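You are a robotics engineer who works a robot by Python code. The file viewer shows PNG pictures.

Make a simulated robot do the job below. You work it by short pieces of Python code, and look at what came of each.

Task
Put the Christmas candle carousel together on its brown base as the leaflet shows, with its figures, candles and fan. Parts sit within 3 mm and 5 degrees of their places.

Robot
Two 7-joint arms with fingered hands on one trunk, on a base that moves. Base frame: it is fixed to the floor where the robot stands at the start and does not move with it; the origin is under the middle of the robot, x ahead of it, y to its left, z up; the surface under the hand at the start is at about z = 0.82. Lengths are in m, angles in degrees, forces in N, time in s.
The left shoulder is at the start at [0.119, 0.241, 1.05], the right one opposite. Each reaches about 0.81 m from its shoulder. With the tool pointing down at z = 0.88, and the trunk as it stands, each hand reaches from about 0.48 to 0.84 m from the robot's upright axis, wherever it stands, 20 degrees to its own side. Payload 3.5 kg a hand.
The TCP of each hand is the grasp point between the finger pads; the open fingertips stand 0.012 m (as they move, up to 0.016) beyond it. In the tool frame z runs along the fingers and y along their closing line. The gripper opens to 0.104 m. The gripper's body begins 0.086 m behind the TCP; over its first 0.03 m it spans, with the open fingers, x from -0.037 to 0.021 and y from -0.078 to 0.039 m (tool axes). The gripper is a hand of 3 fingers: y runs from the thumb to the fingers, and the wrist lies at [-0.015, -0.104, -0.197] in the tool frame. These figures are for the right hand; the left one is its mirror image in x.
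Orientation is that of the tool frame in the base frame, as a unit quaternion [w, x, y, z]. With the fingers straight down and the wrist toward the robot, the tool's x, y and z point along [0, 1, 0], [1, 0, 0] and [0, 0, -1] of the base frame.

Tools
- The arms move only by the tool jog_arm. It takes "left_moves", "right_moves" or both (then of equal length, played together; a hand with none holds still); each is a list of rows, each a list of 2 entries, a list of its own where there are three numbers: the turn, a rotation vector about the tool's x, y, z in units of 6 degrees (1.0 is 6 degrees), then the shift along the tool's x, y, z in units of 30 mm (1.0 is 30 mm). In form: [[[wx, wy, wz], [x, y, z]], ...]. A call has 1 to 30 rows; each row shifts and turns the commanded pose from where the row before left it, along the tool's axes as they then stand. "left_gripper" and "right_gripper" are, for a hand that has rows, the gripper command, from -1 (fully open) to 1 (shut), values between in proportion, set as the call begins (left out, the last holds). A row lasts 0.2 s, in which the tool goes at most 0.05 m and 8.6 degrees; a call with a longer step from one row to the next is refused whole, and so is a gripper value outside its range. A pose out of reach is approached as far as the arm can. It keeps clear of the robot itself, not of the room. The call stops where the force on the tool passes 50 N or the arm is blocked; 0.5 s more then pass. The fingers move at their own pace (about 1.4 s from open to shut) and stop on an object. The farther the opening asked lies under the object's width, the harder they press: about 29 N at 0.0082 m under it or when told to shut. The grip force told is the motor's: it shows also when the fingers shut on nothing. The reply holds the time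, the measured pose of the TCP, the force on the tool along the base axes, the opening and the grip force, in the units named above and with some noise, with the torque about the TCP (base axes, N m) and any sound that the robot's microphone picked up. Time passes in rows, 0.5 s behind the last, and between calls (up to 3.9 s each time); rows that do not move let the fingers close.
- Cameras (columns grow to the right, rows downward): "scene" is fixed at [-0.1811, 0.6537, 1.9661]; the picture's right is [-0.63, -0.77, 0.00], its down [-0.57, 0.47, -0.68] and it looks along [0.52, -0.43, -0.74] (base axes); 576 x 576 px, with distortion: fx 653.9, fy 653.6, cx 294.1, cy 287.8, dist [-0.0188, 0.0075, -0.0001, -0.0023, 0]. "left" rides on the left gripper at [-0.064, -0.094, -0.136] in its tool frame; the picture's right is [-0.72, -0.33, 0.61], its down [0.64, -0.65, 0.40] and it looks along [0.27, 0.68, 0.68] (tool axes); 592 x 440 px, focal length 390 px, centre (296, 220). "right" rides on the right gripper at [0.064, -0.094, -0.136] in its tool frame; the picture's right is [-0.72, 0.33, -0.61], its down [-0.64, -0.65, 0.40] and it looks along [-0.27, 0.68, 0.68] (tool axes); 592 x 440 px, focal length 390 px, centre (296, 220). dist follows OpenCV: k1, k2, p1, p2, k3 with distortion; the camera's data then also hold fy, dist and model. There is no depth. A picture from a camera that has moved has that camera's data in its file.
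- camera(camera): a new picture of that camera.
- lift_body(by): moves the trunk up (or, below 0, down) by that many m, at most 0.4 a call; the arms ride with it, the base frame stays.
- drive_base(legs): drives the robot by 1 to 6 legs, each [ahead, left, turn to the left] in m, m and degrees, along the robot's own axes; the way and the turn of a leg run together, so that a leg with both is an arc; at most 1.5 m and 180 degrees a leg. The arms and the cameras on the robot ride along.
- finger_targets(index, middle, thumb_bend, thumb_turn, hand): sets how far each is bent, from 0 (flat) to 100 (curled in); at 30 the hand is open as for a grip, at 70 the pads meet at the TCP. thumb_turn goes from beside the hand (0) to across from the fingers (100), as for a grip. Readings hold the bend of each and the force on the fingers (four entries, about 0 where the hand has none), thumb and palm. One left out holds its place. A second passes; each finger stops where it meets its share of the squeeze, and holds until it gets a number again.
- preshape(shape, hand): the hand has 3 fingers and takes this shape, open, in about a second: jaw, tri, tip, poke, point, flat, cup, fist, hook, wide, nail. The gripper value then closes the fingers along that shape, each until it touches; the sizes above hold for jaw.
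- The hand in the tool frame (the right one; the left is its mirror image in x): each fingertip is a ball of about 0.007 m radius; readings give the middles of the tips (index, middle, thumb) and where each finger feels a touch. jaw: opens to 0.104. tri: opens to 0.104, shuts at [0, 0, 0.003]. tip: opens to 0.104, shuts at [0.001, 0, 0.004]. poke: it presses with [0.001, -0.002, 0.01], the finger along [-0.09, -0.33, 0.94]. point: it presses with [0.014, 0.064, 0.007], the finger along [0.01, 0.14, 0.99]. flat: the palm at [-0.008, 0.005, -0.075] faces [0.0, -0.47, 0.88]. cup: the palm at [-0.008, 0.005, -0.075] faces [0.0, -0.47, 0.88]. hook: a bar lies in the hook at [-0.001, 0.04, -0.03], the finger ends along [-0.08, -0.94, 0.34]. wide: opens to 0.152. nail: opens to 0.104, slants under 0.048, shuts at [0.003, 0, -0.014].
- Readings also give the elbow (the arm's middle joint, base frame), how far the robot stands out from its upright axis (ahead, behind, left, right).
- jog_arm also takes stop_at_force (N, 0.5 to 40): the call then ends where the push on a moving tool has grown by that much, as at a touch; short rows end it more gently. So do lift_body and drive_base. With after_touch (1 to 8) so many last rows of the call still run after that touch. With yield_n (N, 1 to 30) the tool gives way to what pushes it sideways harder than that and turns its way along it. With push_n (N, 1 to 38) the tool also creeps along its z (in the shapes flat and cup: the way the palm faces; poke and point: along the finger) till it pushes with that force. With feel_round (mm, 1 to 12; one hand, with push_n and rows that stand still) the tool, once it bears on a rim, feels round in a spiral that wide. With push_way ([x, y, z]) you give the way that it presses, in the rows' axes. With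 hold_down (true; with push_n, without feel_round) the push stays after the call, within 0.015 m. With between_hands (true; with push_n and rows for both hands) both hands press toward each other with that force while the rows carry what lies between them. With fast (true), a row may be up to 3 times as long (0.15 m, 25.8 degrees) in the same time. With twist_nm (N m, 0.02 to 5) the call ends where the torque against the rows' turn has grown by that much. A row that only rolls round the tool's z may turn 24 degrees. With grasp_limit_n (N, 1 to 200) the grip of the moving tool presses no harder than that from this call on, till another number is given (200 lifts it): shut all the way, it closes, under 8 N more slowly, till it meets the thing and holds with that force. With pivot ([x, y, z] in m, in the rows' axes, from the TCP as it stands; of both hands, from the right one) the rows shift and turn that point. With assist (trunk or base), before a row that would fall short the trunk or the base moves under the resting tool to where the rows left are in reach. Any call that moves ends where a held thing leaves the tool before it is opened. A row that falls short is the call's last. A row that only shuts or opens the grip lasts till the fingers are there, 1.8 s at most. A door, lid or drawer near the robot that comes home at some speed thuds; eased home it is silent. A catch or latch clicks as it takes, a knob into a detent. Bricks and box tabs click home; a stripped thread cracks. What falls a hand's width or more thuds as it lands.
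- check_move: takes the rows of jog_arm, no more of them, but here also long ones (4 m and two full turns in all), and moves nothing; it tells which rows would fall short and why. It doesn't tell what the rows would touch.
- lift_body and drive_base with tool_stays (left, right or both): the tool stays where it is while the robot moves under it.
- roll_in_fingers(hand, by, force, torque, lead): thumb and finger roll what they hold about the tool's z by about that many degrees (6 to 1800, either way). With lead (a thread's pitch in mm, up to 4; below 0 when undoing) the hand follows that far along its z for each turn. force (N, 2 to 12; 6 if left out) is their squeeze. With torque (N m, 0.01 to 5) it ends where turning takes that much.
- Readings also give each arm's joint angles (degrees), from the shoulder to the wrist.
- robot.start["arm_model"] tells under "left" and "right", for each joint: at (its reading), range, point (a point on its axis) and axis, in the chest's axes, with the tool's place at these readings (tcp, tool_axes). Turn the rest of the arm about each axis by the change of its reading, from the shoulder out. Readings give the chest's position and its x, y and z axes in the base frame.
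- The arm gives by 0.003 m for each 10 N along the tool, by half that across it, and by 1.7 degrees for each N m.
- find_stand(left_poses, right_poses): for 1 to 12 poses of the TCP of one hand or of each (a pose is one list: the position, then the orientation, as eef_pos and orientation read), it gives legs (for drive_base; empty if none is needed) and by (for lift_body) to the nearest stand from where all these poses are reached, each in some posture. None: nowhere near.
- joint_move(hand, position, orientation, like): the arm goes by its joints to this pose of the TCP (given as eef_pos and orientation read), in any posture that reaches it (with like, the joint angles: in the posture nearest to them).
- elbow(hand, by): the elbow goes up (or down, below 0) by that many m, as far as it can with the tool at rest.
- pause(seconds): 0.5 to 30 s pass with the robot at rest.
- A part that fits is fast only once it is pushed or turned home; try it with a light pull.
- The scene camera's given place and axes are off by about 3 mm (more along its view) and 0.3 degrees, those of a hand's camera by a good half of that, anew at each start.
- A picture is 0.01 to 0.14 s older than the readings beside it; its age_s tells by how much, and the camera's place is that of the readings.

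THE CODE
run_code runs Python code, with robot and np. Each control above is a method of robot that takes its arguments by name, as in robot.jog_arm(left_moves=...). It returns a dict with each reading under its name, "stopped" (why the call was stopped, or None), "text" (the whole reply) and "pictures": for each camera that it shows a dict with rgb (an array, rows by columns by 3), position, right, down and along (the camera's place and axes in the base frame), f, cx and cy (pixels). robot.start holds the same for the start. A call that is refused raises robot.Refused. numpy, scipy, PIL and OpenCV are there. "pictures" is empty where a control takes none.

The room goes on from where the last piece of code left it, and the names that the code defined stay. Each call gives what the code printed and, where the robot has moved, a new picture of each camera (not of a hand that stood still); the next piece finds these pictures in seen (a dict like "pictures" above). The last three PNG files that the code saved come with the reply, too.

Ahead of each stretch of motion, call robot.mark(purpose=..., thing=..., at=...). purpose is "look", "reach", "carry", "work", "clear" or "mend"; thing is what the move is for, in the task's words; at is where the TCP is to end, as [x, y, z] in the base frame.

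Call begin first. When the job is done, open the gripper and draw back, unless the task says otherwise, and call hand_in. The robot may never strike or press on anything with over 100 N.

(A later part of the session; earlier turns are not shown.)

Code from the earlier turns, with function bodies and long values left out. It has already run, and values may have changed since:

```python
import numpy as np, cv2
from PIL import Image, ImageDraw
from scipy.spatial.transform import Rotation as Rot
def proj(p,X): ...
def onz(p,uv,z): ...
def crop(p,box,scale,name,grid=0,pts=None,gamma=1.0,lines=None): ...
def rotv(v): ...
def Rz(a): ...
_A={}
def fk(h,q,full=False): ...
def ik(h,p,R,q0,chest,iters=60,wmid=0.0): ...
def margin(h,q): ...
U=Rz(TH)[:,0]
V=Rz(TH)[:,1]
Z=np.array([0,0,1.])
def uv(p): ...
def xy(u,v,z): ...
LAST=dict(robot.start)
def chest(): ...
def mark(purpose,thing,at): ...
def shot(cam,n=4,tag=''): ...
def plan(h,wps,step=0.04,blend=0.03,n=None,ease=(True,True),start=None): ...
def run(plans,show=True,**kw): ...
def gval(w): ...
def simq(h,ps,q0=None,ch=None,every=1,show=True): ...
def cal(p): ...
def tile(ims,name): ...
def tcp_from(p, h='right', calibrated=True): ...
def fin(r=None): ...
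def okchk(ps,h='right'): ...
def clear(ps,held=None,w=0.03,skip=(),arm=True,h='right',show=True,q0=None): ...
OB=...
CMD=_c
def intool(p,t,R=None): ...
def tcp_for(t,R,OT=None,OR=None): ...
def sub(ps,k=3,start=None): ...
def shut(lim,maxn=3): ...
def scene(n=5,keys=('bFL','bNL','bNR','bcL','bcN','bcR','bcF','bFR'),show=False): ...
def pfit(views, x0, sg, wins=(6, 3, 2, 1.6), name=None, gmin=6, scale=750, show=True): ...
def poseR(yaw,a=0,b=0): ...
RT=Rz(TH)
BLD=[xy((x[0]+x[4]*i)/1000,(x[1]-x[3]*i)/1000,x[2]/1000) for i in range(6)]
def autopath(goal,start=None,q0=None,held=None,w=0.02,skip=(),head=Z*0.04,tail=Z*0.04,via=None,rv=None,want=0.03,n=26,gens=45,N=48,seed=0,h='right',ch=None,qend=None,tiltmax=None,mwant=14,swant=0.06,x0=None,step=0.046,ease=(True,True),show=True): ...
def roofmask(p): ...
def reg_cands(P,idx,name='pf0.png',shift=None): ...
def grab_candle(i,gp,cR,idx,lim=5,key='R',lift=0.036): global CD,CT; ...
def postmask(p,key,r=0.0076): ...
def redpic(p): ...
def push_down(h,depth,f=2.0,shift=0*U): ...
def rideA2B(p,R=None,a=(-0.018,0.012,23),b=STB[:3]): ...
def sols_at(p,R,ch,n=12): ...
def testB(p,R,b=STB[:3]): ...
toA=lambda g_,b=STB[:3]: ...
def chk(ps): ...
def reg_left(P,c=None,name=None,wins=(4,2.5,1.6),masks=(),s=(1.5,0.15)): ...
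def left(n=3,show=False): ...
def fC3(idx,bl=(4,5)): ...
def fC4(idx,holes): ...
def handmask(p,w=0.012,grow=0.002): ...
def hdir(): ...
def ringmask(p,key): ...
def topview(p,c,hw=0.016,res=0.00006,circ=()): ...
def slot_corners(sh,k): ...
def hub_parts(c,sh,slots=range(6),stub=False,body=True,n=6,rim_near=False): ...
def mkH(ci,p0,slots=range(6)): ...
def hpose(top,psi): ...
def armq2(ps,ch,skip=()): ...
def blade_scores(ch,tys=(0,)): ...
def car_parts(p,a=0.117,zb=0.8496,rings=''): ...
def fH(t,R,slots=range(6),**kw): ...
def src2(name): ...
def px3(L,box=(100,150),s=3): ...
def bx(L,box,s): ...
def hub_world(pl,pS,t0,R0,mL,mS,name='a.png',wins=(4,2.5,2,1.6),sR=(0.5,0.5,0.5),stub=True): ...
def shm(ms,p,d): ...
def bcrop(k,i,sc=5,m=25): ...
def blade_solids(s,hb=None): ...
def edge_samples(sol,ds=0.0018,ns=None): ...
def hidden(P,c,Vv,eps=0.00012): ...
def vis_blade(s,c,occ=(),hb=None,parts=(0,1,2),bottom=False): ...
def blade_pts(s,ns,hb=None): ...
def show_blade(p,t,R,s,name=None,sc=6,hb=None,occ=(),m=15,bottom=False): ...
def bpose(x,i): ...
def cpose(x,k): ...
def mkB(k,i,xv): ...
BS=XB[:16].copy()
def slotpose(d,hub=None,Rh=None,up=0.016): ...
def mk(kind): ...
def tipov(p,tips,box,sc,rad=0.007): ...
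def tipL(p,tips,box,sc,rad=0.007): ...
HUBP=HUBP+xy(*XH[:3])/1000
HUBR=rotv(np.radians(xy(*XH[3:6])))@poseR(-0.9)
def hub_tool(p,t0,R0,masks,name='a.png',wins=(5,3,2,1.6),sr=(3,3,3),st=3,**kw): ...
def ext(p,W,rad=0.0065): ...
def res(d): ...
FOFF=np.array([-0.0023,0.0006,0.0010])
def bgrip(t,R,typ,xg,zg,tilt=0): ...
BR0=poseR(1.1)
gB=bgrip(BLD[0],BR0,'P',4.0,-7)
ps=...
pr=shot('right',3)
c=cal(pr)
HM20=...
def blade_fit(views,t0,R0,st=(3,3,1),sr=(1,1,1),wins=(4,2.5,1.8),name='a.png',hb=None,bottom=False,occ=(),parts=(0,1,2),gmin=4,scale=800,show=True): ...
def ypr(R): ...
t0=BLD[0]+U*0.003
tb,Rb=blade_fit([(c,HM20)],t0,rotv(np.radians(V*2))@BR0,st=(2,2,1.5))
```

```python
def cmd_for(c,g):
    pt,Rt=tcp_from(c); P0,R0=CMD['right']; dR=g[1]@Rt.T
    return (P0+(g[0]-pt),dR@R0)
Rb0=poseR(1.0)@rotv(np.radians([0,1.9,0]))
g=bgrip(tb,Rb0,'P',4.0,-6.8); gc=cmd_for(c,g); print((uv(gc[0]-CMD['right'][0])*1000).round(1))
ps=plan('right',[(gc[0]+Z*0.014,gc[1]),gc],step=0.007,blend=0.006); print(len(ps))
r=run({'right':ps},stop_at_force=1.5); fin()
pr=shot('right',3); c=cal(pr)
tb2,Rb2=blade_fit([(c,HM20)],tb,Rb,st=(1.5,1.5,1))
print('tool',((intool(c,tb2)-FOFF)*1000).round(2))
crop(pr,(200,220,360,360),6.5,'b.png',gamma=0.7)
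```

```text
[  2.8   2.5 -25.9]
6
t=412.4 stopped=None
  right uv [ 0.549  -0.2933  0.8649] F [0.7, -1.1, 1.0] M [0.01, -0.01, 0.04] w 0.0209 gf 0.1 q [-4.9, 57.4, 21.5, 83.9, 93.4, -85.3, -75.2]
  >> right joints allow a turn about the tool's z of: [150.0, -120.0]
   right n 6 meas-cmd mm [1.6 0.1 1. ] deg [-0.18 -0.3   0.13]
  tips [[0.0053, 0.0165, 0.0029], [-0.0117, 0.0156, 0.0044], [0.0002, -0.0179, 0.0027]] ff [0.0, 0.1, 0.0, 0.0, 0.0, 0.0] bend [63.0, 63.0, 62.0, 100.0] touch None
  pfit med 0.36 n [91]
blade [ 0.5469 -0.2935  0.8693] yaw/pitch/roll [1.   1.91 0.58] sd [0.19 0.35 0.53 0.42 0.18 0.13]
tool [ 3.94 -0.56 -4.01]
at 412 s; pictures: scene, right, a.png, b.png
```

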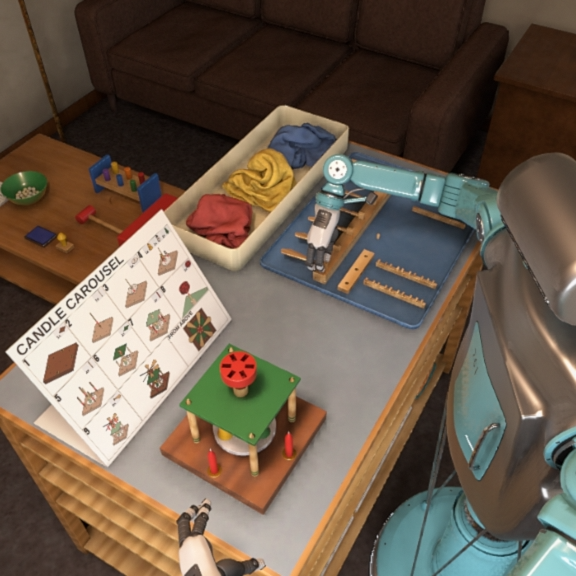

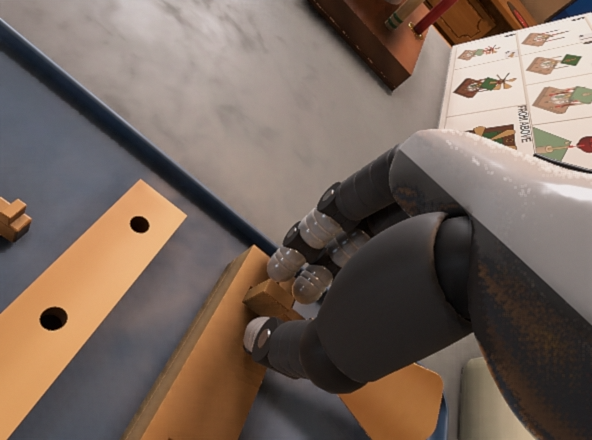

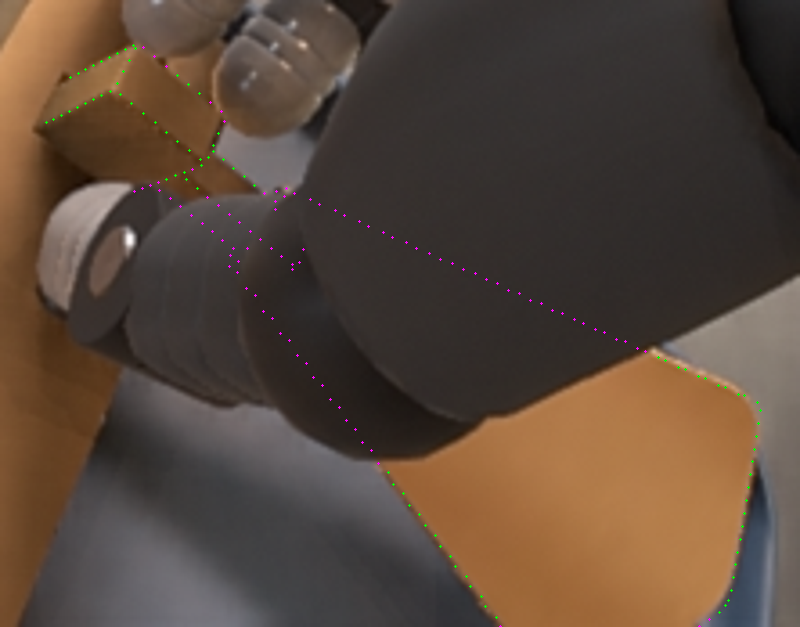

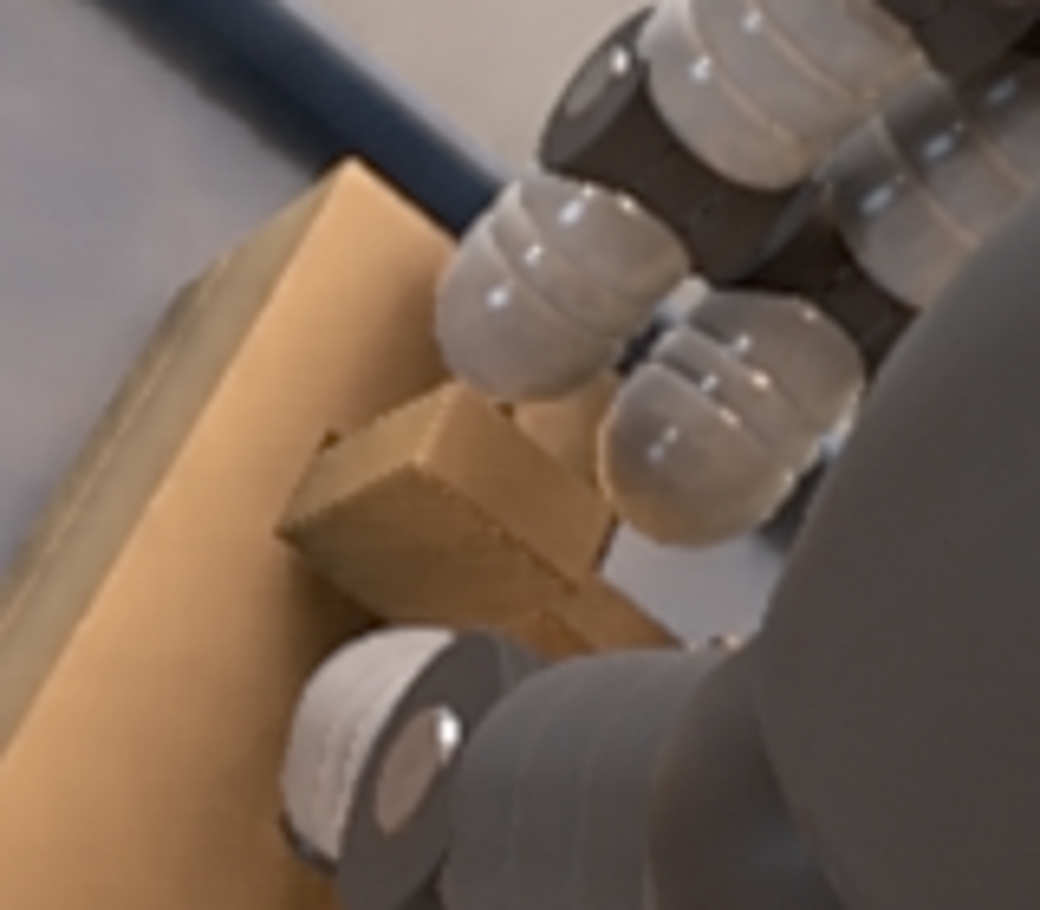

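```python
shut(12)
pr=shot('right',3); c=cal(pr)
crop(pr,(200,220,360,360),6.5,'b.png',gamma=0.7)
```

```text
t=413.9 stopped=None
  right uv [ 0.5488 -0.2932  0.8649] F [-1.5, 0.4, 0.8] M [0.03, -0.03, 0.0] w 0.0053 gf 12.3 q [-5.0, 57.4, 21.5, 83.9, 93.4, -85.3, -75.2]
  >> right joints allow a turn about the tool's z of: [150.0, -120.0]
   right n 2 meas-cmd mm [ 0.8 -0.1  0.5] deg [-0.18 -0.21  0.1 ]
  tips [[0.0063, 0.0085, 0.0037], [-0.011, 0.007, 0.0042], [0.0001, -0.0099, 0.0019]] ff [6.4, 4.2, 0.1, 0.1, 9.7, 0.1] bend [70.0, 70.0, 67.0, 100.0] touch [[0.0065, 0.0032, 0.0036], [-0.0108, 0.0025, 0.004], [-0.0004, -0.0054, 0.0015]]
at 414 s; pictures: scene, right, b.png
```

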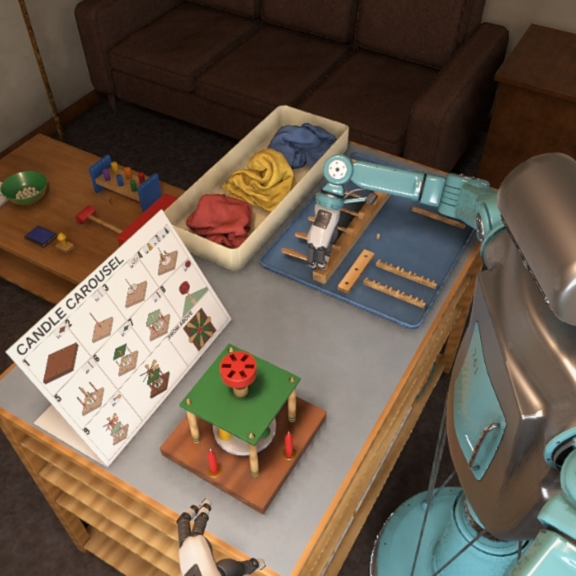

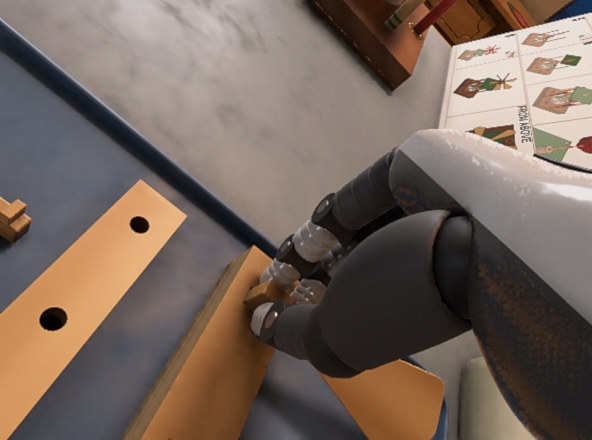

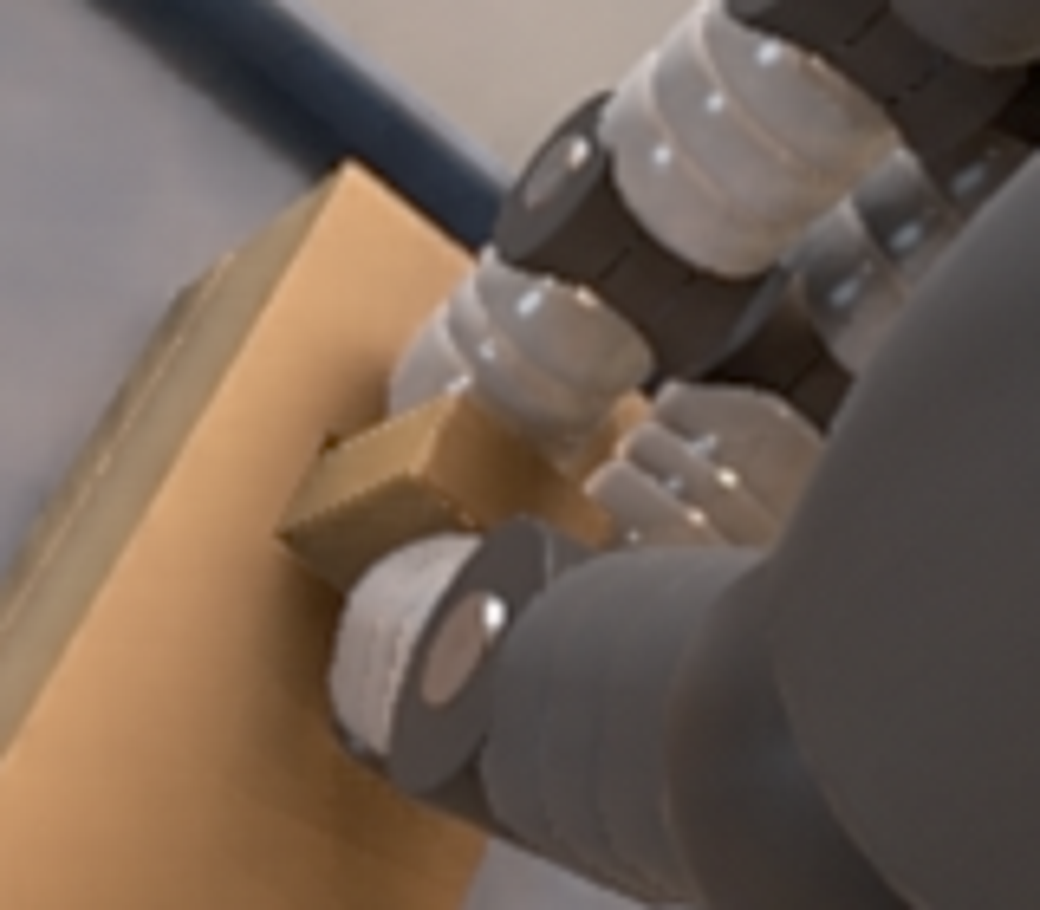

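```python
HMc=[[(200+a/6.5,220+b/6.5) for a,b in [(320,680),(335,590),(400,528),(480,528),(520,508),(560,528),(600,545),(580,490),(640,385),(560,480),(470,395),(385,420),(385,370),(470,260),(540,130),(720,-10),(2600,-1400),(2600,1430),(2080,1430),(1740,880),(1290,920),(1000,1030),(880,1035),(780,1000),(660,915),(490,845),(330,750)]]]
tb2,Rb2=blade_fit([(c,HMc)],tb2,Rb2,st=(1,1,1)); BOT,BOR=intool(c,tb2,Rb2); print((BOT-FOFF)*1000, LAST['right_fingertips'] if 'right_fingertips' in LAST else '')
p0,R0=CMD['right']
ps=plan('right',[(p0+Z*0.028,R0)],step=0.008)
mark('carry','blade',bgrip(*slotpose(-90),'P',4,-7)[0])
r=run({'right':ps},stop_at_force=5); fin()
pr=shot('right',3); c=cal(pr)
crop(pr,(200,220,360,360),6.5,'b.png',gamma=0.7)
```

```text
pfit med 0.23 n [74]
blade [ 0.5465 -0.2947  0.8696] yaw/pitch/roll [0.61 1.72 2.12] sd [0.18 0.34 0.53 0.48 0.19 0.13]
[ 4.2547 -1.896  -4.1921] [[0.0063, 0.0085, 0.0037], [-0.011, 0.007, 0.0042], [0.0001, -0.0099, 0.0019]]
t=415.6 stopped=None
  right uv [ 0.5476 -0.2935  0.8922] F [-0.2, 0.1, -0.3] M [0.02, 0.03, 0.01] w 0.0049 gf 12.7 q [-6.2, 59.1, 24.9, 86.8, 94.8, -87.4, -72.0]
  >> right joints allow a turn about the tool's z of: [140.0, -120.0]
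   right n 6 meas-cmd mm [ 0.3 -0.1  0.1] deg [-0.1  -0.25 -0.02]
  tips [[0.0063, 0.0085, 0.0037], [-0.01, 0.0076, 0.0029], [0.0001, -0.0099, 0.0019]] ff [6.5, 3.9, 0.1, 0.0, 10.5, 0.0] bend [70.0, 70.0, 67.0, 100.0] touch [[0.0059, 0.0033, 0.004], [-0.011, 0.002, 0.004], [0.0003, -0.0052, 0.0021]]
at 416 s; pictures: scene, right, a.png, b.png
```

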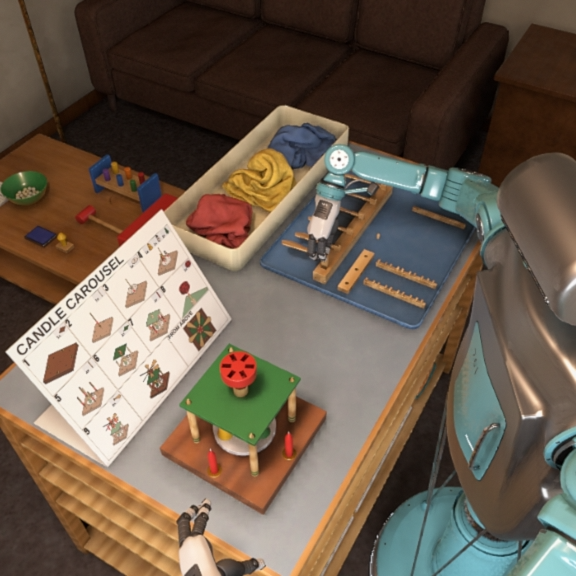

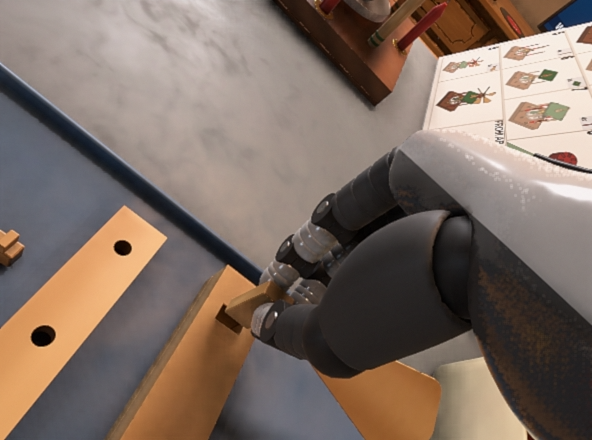

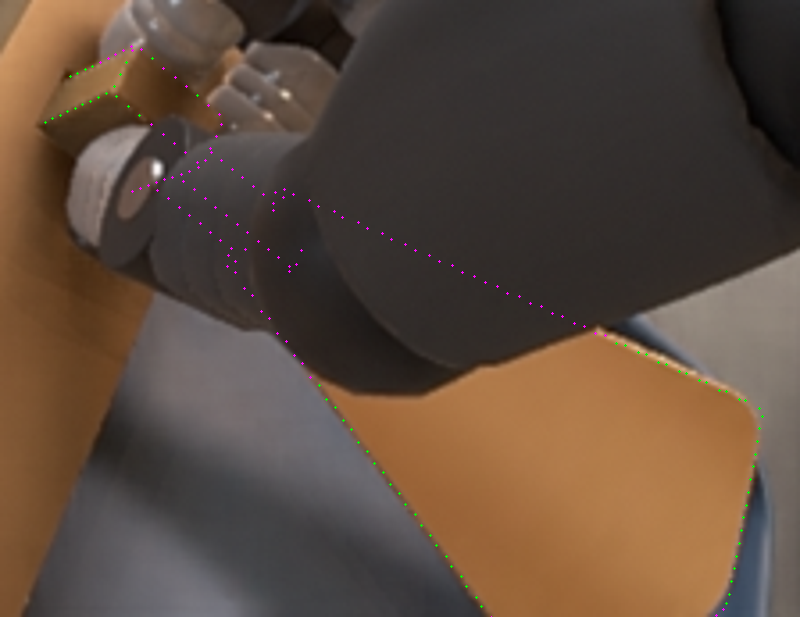

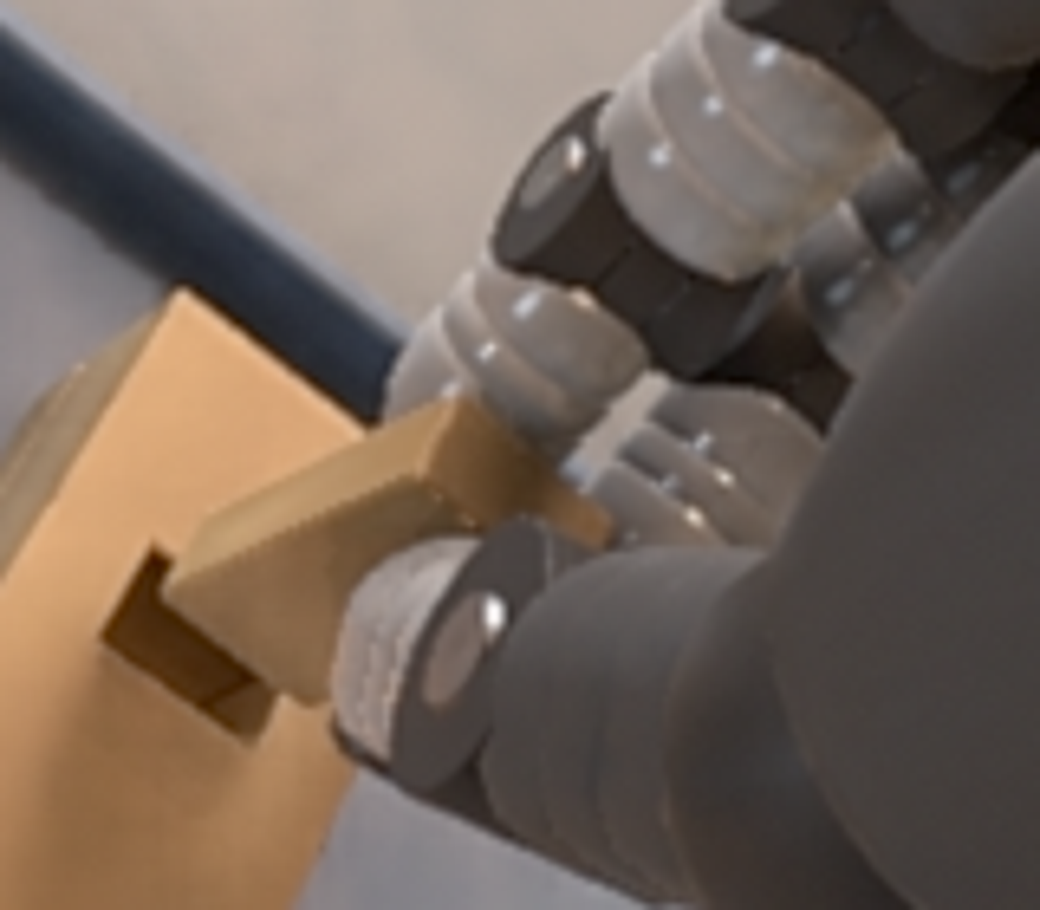

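```python
pt,Rt=tcp_from(c)
tb3,Rb3=blade_fit([(c,HMc)],pt+Rt@BOT,Rt@BOR,st=(1,1,1),sr=(2,2,2),hb=28)
o_,R_=intool(c,tb3,Rb3); print((o_-FOFF)*1000, np.degrees(Rot.from_matrix(BOR.T@R_).as_rotvec()).round(2))
def faceview(p,t,R,face,box,res=0.00005):
    # rectified view of a block face in the blade frame
    a0,a1,z0,z1=box; A,Zz=np.meshgrid(np.arange(a0,a1,res*1000),np.arange(z1,z0,-res*1000))
    P=np.stack([A,np.full_like(A,face[1]),Zz],-1) if face[0]=='y' else np.stack([np.full_like(A,face[1]),A,Zz],-1)
    q=proj(p,(P.reshape(-1,3)/1000)@R.T+t).reshape(*A.shape,2).astype(np.float32)
    im=Image.fromarray(np.clip(255*(np.clip(cv2.remap(p['rgb'].astype(np.float32),q[...,0],q[...,1],cv2.INTER_CUBIC),0,255)/255)**0.75,0,255).astype(np.uint8)); d=ImageDraw.Draw(im)
    for z in np.arange(np.ceil(z0/2)*2,z1,2):
        d.text((0,(z1-z)/res/1000-5),'%d'%z,fill=(255,255,0))
        for a in ((-7.5,0,7.5) if face[0]=='y' else (-3.65,0,3.65)): x_,y_=(a-a0)/res/1000,(z1-z)/res/1000; d.ellipse([x_-1.2,y_-1.2,x_+1.2,y_+1.2],fill=(0,255,255))
    return im
tile([faceview(c,tb3,Rb3,('y',-3.65),(-13,13,-40,4)),faceview(c,tb3,Rb3,('x',-7.5),(-9,9,-40,4))],'b.png')
```

```text
pfit med 0.23 n [86]
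blade [ 0.5454 -0.294   0.8958] yaw/pitch/roll [0.14 2.23 0.75] sd [0.19 0.35 0.6  0.41 0.21 0.13]
[ 4.204  -2.0514 -3.7286] [-1.31  0.63 -0.47]
at 416 s; pictures: a.png, b.png
```

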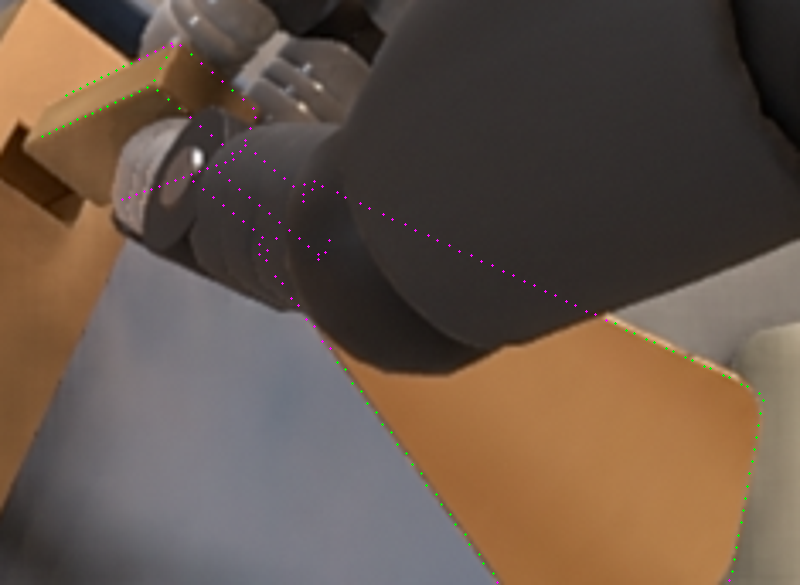

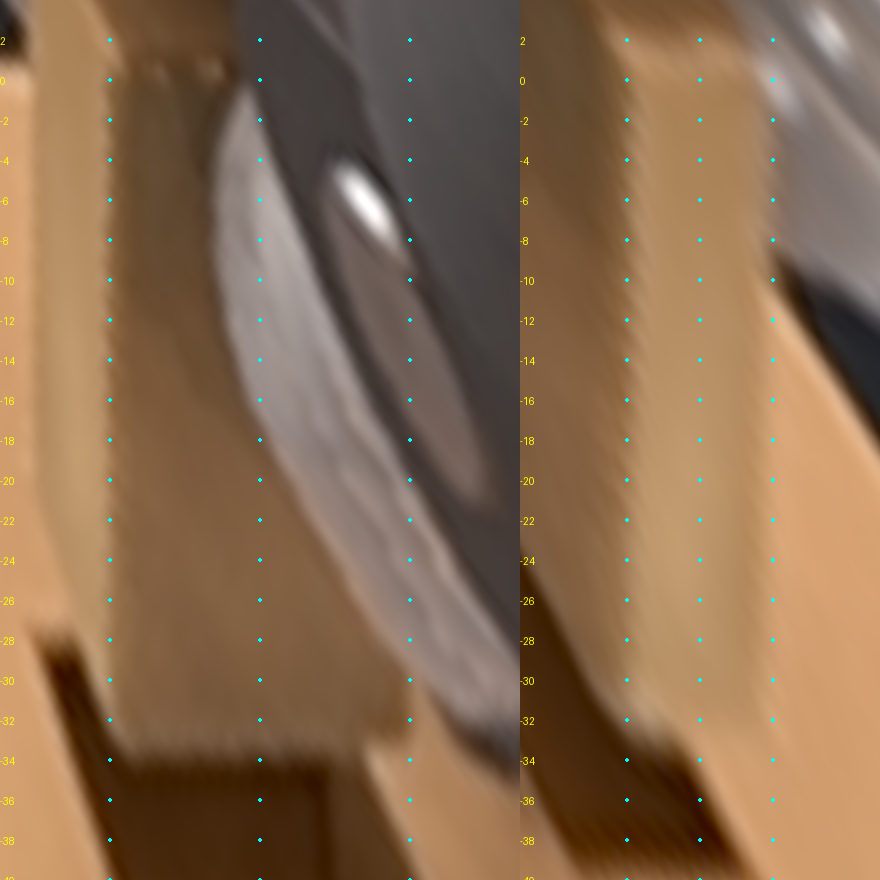

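```python
BOT,BOR=o_,R_
RS=0.01982
def slotpose(d,hub=None,Rh=None,up=0.016):
    hub=HUBP if hub is None else hub; Rh=HUBR if Rh is None else Rh; R=Rh@Rz(d); return hub+R@np.array([RS,0,up]),R
def blade_caps(hb=0.034):
    L=[((-0.004,0,-0.003),(-0.004,0,-hb+0.003),0.004),((0.004,0,-0.003),(0.004,0,-hb+0.003),0.004),((0.007,0,-0.0095),(0.115,0,-0.0092),0.004)]
    e=np.array([0,np.cos(np.radians(30.6)),np.sin(np.radians(30.6))]); o=np.array([0,0,-0.0092])
    for f in (1,0.5,-0.5,-1): L.append((o+np.array([0.024,0,0])+e*0.005*f,o+np.array([0.105,0,0])+e*0.024*f,0.003))
    return [(np.array(a,float),np.array(b,float),r) for a,b,r in L]
def held_blade(): return [(BOT+BOR@a,BOT+BOR@b,r) for a,b,r in blade_caps()]
def set_bl(name,t,R,hb=0.016):
    OB[name]=('b',t+R@np.array([0.071,0,-0.0092]),R@rotv(np.radians([30.6,0,0])),np.array([0.049,0.025,0.002]))
    OB[name+'k']=('b',t+R@np.array([0,0,-hb/2]),R.copy(),np.array([0.0075,0.0037,hb/2]))
    OB[name+'s']=('b',t+R@np.array([0.016,0,-0.0095]),R.copy(),np.array([0.009,0.003,0.003]))
def del_bl(name):
    for k in ('','k','s'): OB.pop(name+k,None)
dB=tb-BLD[0]; dB[2]=0
BLD=[b+dB for b in BLD]
for i in range(1,6): set_bl('bl%d'%i,BLD[i],Rb0)
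del_bl('bl0')
OB['brack']=('b',(BLD[0]+BLD[5])/2-Z*0.030,poseR(1.3),np.array([0.018,0.196,0.0145]))
HUBR=poseR(-0.9)
ts,Rs=slotpose(-90,up=0.034+0.007); goal=tcp_for(ts,Rs,BOT,BOR); print(uv(goal[0]))
ps=autopath(goal,held=held_blade(),w=0.006,head=Z*0.025,tail=Z*0.025,via=[xy(0.53,-0.18,0.92),xy(0.50,-0.06,0.97),xy(0.47,0.07,1.09)],tiltmax=(BOR[:,2],10),qend=np.array([123,18,-111,102,78,-88,115.]),j2max=60,gens=40,want=0.025)
print(okchk(ps)); clear(sub(ps),held_blade(),0.006); _=simq('right',ps,every=2)
```

```text
[0.4653 0.1423 1.0963]
autopath cost 18.1 rows 22 clear 6 self 96 margin -11 err 0.0000 len 0.93 qend [  85.   14.  -60.  100.   41. -126.   90.]
True
clear: held-hubb 6@65, held-hub 12@65, held-brack 12@0, held-spindle 16@65, held-bl1 25@0, hand-hubb 26@65
0 [ 0.544 -0.283  0.907] [ -7.  59.  27.  90.  96. -88. -70.] err 0.000 self 0.160 elbow [ 0.3  -0.46  1.07]
2 [ 0.517 -0.217  0.948] [ -5.  58.  26. 103.  98. -87. -58.] err 0.000 self 0.158 elbow [ 0.3  -0.45  1.07]
4 [ 0.491 -0.143  0.996] [  4.  61.  18. 114. 100. -82. -43.] err 0.000 self 0.161 elbow [ 0.32 -0.44  1.08]
6 [ 0.475 -0.076  1.057] [ 30.  64.  -4. 118. 101. -80. -24.] err 0.000 self 0.164 elbow [ 0.37 -0.41  1.11]
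8 [ 0.474 -0.019  1.128] [ 62.  55. -23. 113.  95. -91.  -3.] err 0.000 self 0.155 elbow [ 0.43 -0.34  1.13]
10 [0.491 0.041 1.185] [  82.   41.  -34.  101.   86. -100.   14.] err 0.000 self 0.140 elbow [ 0.46 -0.26  1.18]
12 [0.516 0.089 1.185] [ 87.  34. -41.  93.  75. -99.  26.] err 0.000 self 0.130 elbow [ 0.46 -0.22  1.2 ]
14 [0.539 0.129 1.157] [ 87.  29. -47.  89.  63. -97.  40.] err 0.000 self 0.122 elbow [ 0.46 -0.19  1.19]
16 [0.55  0.158 1.123] [ 86.  24. -52.  87.  52. -97.  55.] err 0.000 self 0.114 elbow [ 0.46 -0.16  1.18]
18 [0.531 0.167 1.104] [  86.   20.  -57.   89.   44. -106.   73.] err 0.000 self 0.106 elbow [ 0.45 -0.14  1.18]
20 [0.474 0.147 1.106] [  98.   19.  -75.   98.   57. -114.   98.] err 0.000 self 0.104 elbow [ 0.45 -0.13  1.23]
21 [0.465 0.142 1.096] [  98.   19.  -77.  100.   58. -115.  101.] err 0.000 self 0.104 elbow [ 0.45 -0.13  1.23]
at 416 s; pictures: scene
```

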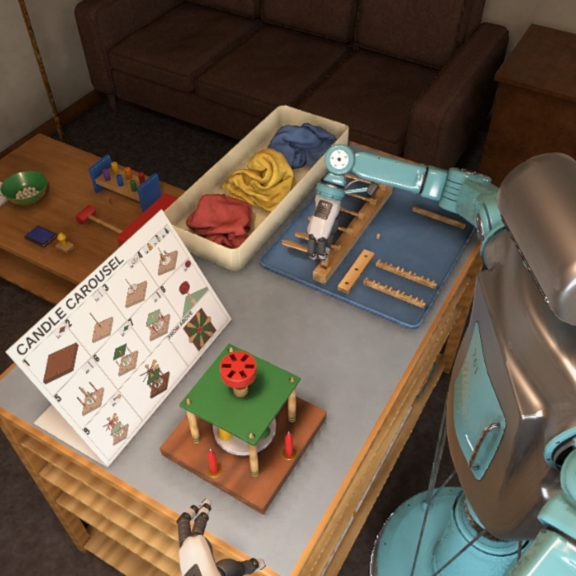

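```python
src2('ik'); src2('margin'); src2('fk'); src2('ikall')
print([j['range'] for j in robot.start['arm_model']['right']['joints']] if 'joints' in robot.start['arm_model']['right'] else robot.start['arm_model']['right'].keys())
ch=chest(); q0=np.array(LAST['right_joint angles'],float)
def jpath(q0,q1,n=21,h='right'):
    out=[]
    for s in np.linspace(0,1,n):
        p,R=fk(h,q0+s*(q1-q0))[:2]; out.append((ch[0]+ch[1]@p,ch[1]@R))
    return out
q1,e=ik('right',goal[0]+Z*0.0,goal[1],np.array([118,19,-104,102,75,-92,113.]),ch); print(q1.round(0),e)
for p,R in jpath(q0,q1,11): print(uv(p).round(3), ypr(R@BOR).round(0))
```

```text
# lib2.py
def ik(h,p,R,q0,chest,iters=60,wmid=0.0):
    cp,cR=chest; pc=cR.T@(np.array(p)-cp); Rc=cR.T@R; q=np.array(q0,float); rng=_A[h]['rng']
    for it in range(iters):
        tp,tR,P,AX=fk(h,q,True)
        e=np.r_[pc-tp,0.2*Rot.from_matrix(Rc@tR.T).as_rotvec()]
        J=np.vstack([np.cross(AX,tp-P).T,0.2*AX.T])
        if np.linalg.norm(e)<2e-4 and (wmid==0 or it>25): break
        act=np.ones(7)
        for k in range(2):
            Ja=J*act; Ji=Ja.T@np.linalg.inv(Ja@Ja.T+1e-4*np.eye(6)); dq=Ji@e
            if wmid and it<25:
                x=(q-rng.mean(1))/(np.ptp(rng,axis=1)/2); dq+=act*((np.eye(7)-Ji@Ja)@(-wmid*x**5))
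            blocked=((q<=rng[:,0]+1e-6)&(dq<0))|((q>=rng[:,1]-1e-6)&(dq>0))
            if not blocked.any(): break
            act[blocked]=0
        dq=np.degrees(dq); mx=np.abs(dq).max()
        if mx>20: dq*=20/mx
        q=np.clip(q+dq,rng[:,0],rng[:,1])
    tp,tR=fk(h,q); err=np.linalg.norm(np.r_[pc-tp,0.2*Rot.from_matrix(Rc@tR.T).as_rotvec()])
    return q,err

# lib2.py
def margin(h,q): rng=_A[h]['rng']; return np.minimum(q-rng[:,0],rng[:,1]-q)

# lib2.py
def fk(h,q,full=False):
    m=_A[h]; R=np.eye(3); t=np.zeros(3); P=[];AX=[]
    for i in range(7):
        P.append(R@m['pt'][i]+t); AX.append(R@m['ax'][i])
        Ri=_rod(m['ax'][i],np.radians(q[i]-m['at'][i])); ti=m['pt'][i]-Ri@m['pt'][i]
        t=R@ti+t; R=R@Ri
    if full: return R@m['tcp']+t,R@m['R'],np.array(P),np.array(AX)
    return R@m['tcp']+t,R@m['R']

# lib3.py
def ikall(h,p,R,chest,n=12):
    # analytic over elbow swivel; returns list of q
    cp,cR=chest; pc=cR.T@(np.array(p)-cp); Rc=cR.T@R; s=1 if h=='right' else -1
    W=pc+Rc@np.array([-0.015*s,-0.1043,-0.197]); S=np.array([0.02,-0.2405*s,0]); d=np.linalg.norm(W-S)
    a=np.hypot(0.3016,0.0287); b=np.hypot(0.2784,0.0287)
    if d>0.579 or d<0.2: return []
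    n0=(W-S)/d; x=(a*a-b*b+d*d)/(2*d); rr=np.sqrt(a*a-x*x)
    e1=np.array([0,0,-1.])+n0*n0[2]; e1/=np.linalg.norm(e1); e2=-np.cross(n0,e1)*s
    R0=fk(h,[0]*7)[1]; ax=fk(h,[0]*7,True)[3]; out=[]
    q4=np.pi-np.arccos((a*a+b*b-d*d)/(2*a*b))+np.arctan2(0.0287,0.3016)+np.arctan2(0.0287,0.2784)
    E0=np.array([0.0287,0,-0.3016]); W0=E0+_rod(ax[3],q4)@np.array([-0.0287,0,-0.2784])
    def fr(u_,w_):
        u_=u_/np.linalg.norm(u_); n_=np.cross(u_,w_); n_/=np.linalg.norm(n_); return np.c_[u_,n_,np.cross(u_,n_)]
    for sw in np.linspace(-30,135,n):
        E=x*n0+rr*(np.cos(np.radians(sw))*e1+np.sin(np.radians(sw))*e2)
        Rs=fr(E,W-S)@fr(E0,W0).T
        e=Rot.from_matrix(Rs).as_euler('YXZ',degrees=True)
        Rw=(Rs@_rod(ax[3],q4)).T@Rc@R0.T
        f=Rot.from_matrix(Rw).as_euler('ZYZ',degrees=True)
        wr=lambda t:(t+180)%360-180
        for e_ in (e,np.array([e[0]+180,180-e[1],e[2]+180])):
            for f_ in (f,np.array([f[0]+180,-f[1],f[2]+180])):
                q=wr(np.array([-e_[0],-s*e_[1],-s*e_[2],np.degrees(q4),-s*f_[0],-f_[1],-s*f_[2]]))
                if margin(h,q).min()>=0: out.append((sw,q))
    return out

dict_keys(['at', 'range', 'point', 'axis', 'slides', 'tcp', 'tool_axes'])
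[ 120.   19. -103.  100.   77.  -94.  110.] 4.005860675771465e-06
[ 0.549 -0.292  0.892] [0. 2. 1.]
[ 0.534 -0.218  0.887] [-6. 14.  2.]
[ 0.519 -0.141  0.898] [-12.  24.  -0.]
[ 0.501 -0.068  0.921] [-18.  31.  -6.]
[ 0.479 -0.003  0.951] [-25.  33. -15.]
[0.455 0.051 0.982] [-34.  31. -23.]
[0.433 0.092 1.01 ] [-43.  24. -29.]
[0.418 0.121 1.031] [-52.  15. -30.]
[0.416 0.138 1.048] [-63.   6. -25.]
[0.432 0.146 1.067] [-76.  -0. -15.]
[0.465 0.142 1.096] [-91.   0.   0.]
at 416 s; pictures: none, as the robot has not moved
```

```python
print(_A['right']['rng'].T)
p0,R0=CMD['right']
def arc(goal,vias,fr,head=0.02,tail=0.015,step=0.046,blend=0.05,start=None):
    p0,R0=start or CMD['right']; rv=Rot.from_matrix(goal[1]@R0.T).as_rotvec()
    wps=[(p0+Z*head,R0)]+[(v,rotv(rv*f)@R0) for v,f in zip(vias,fr)]+[(goal[0]+Z*tail,goal[1]),goal]
    return plan('right',wps,step=step,blend=blend,start=start)
for vias,fr in [([xy(0.52,-0.16,0.98),xy(0.48,0.03,1.11)],(0.2,0.8)),([xy(0.51,-0.18,1.02),xy(0.47,0.0,1.12)],(0.2,0.7)),([xy(0.50,-0.2,1.05),xy(0.47,0.0,1.13)],(0.1,0.6)),([xy(0.48,-0.2,1.03),xy(0.45,0.0,1.12)],(0.1,0.6)),([xy(0.46,-0.18,1.0),xy(0.43,0.0,1.11)],(0.1,0.5)),([xy(0.46,-0.18,1.0),xy(0.43,0.0,1.11)],(0.4,0.9))]:
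    ps=arc(goal,vias,fr); Q=np.array(simq('right',ps,show=False))
    print(len(ps),'J2max',Q[:,1].max().round(),'dq',np.abs(np.diff(Q,axis=0)).max().round(),'minmargin',min(margin('right',q).min() for q in Q).round(),Q[-1].round())
```

```text
[[ -66.  -23. -147.    2. -164. -115. -172.]
 [ 170.  147.  147.  144.  164.  115.  172.]]
16 J2max 69.0 dq 16.0 minmargin 0.0 [  99.   19.  -78.  100.   58. -114.  102.]
16 J2max 147.0 dq 40.0 minmargin 0.0 [-66. 147.  85. 113.  72. -96. 112.]
17 J2max 147.0 dq 24.0 minmargin 0.0 [-66. 147.  85. 113.  72. -96. 112.]
17 J2max 147.0 dq 26.0 minmargin 0.0 [-66. 147.  85. 113.  72. -96. 112.]
17 J2max 147.0 dq 30.0 minmargin 0.0 [ -66.  147.  104.  112.   63. -110.  107.]
16 J2max 147.0 dq 28.0 minmargin 0.0 [-66. 147.  85. 113.  72. -96. 112.]
at 416 s; pictures: none, as the robot has not moved
```

```python
rv=Rot.from_matrix(goal[1]@R0.T).as_rotvec()
for lean,ax in [(0,V),(10,V),(15,V),(10,-U),(10,U),(12,(V+U)/1.414),(12,(V-U)/1.414)]:
    L=rotv(ax*np.radians(lean))
    wps=[(p0+Z*0.02,R0),(xy(0.52,-0.15,0.97),rotv(rv*0.25)@R0),(xy(0.48,0.04,1.115),L@rotv(rv*0.95)@R0),(goal[0]+Z*0.018,goal[1]),goal]
    ps=plan('right',wps,step=0.046,blend=0.05); Q=np.array(simq('right',ps,show=False))
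    print(lean,uv(ax).round(1),len(ps),'J2max',Q[:,1].max().round(),'dq',np.abs(np.diff(Q,axis=0)).max().round(),'minmargin',min(margin('right',q).min() for q in Q).round(),Q[-1].round())
```

```text
0 [-0.  1.  0.] 17 J2max 66.0 dq 17.0 minmargin 0.0 [ 100.   19.  -79.  100.   59. -114.  102.]
10 [-0.  1.  0.] 17 J2max 67.0 dq 17.0 minmargin 0.0 [  99.   19.  -78.  100.   59. -114.  102.]
15 [-0.  1.  0.] 17 J2max 67.0 dq 17.0 minmargin 0.0 [  99.   19.  -78.  100.   59. -114.  102.]
10 [-1.  0. -0.] 17 J2max 67.0 dq 19.0 minmargin 0.0 [ 103.   20.  -83.  100.   63. -111.  104.]
10 [ 1. -0.  0.] 17 J2max 65.0 dq 17.0 minmargin 0.0 [  99.   19.  -78.  100.   59. -114.  102.]
12 [0.7 0.7 0. ] 17 J2max 66.0 dq 17.0 minmargin 0.0 [  99.   19.  -78.  100.   59. -114.  102.]
12 [-0.7  0.7  0. ] 17 J2max 67.0 dq 18.0 minmargin 0.0 [ 101.   20.  -81.  100.   61. -112.  103.]
at 416 s; pictures: none, as the robot has not moved
```

```python
L=rotv(-U*np.radians(13))
wps=[(p0+Z*0.02,R0),(xy(0.52,-0.15,0.965),rotv(rv*0.25)@R0),(xy(0.478,0.065,1.122),L@rotv(rv*0.95)@R0),(goal[0]+Z*0.016,goal[1]),goal]
ps=plan('right',wps,step=0.046,blend=0.04); Q=np.array(simq('right',ps,every=2))
print(len(ps),okchk(ps)); clear(sub(ps)[3:-4],held_blade(),0.006,arm=False); clear(ps,held_blade(),0.006)
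```

```text
0 [ 0.548 -0.29   0.909] [ -7.  60.  27.  89.  96. -88. -69.] err 0.000 self 0.161 elbow [ 0.3  -0.46  1.08]
2 [ 0.533 -0.216  0.94 ] [ -7.  59.  25. 107.  89. -80. -42.] err 0.000 self 0.160 elbow [ 0.3  -0.46  1.07]
4 [ 0.518 -0.139  0.973] [  3.  64.  12. 122.  76. -74.  -7.] err 0.000 self 0.165 elbow [ 0.33 -0.45  1.09]
6 [ 0.508 -0.088  1.01 ] [ 30.  64. -13. 130.  61. -85.  24.] err 0.000 self 0.163 elbow [ 0.37 -0.41  1.1 ]
8 [ 0.498 -0.038  1.047] [  54.   48.  -30.  130.   49. -110.   44.] err 0.000 self 0.144 elbow [ 0.42 -0.32  1.09]
10 [0.488 0.012 1.083] [  87.   43.  -64.  122.   57. -115.   72.] err 0.000 self 0.141 elbow [ 0.46 -0.26  1.19]
12 [0.478 0.067 1.118] [ 109.   29.  -85.  107.   70. -115.   92.] err 0.000 self 0.117 elbow [ 0.45 -0.18  1.28]
14 [0.466 0.139 1.11 ] [ 106.   20.  -84.   99.   65. -110.  103.] err 0.000 self 0.103 elbow [ 0.45 -0.14  1.27]
15 [0.465 0.142 1.096] [ 105.   20.  -85.  100.   64. -109.  105.] err 0.000 self 0.103 elbow [ 0.45 -0.14  1.26]
16 True
clear: held-hubb 22@40, held-brack 29@0, held-hub 32@40, held-spindle 37@40, held-bl1 38@0, hand-hubb 43@40
clear: held-hubb 6@15, held-hub 12@15, held-spindle 16@15, held-brack 24@0, hand-hubb 26@15, held-bl1 28@0
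at 416 s; pictures: scene
```

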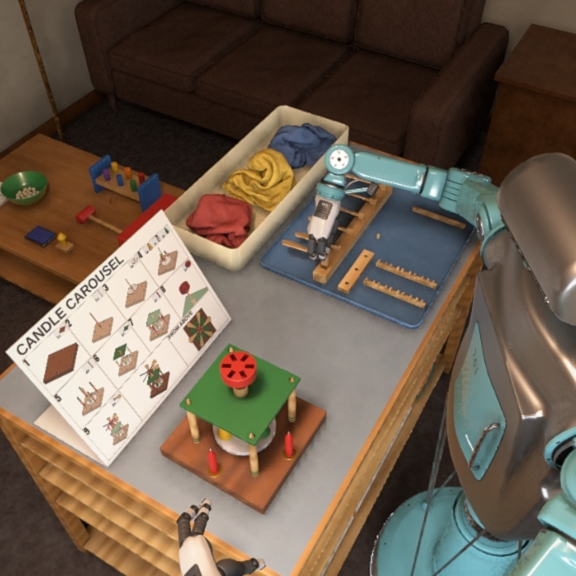

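```python
r=run({'right':ps}); fin()
pr=shot('right',4); c=cal(pr); pl=left(4); pS=scene(5)
crop(pr,(170,220,360,380),5.5,'a.png',gamma=0.7); crop(pl,(400,0,592,150),5.5,'b.png',gamma=0.8)
```

```text
t=419.3 stopped=None
  right uv [0.4642 0.1429 1.096 ] F [0.4, -0.8, -0.7] M [-0.02, -0.02, 0.0] w 0.005 gf 11.9 q [113.5, 20.3, -96.0, 100.0, 72.1, -100.2, 108.5]
  >> right joints allow a turn about the tool's z of: [90.0, -180.0]
   right n 16 meas-cmd mm [-0.8 -0.4  0.8] deg [ 0.16  0.2  -0.06]
  tips [[0.0052, 0.0072, 0.0042], [-0.0106, 0.0067, 0.0032], [0.0014, -0.0102, 0.0016]] ff [6.4, 3.8, 0.0, 0.0, 10.3, 0.1] bend [70.0, 70.0, 67.0, 100.0] touch [[0.0049, 0.0027, 0.0042], [-0.0088, 0.0006, 0.0033], [0.0001, -0.0046, 0.002]]
at 419 s; pictures: scene, right, a.png, b.png
```

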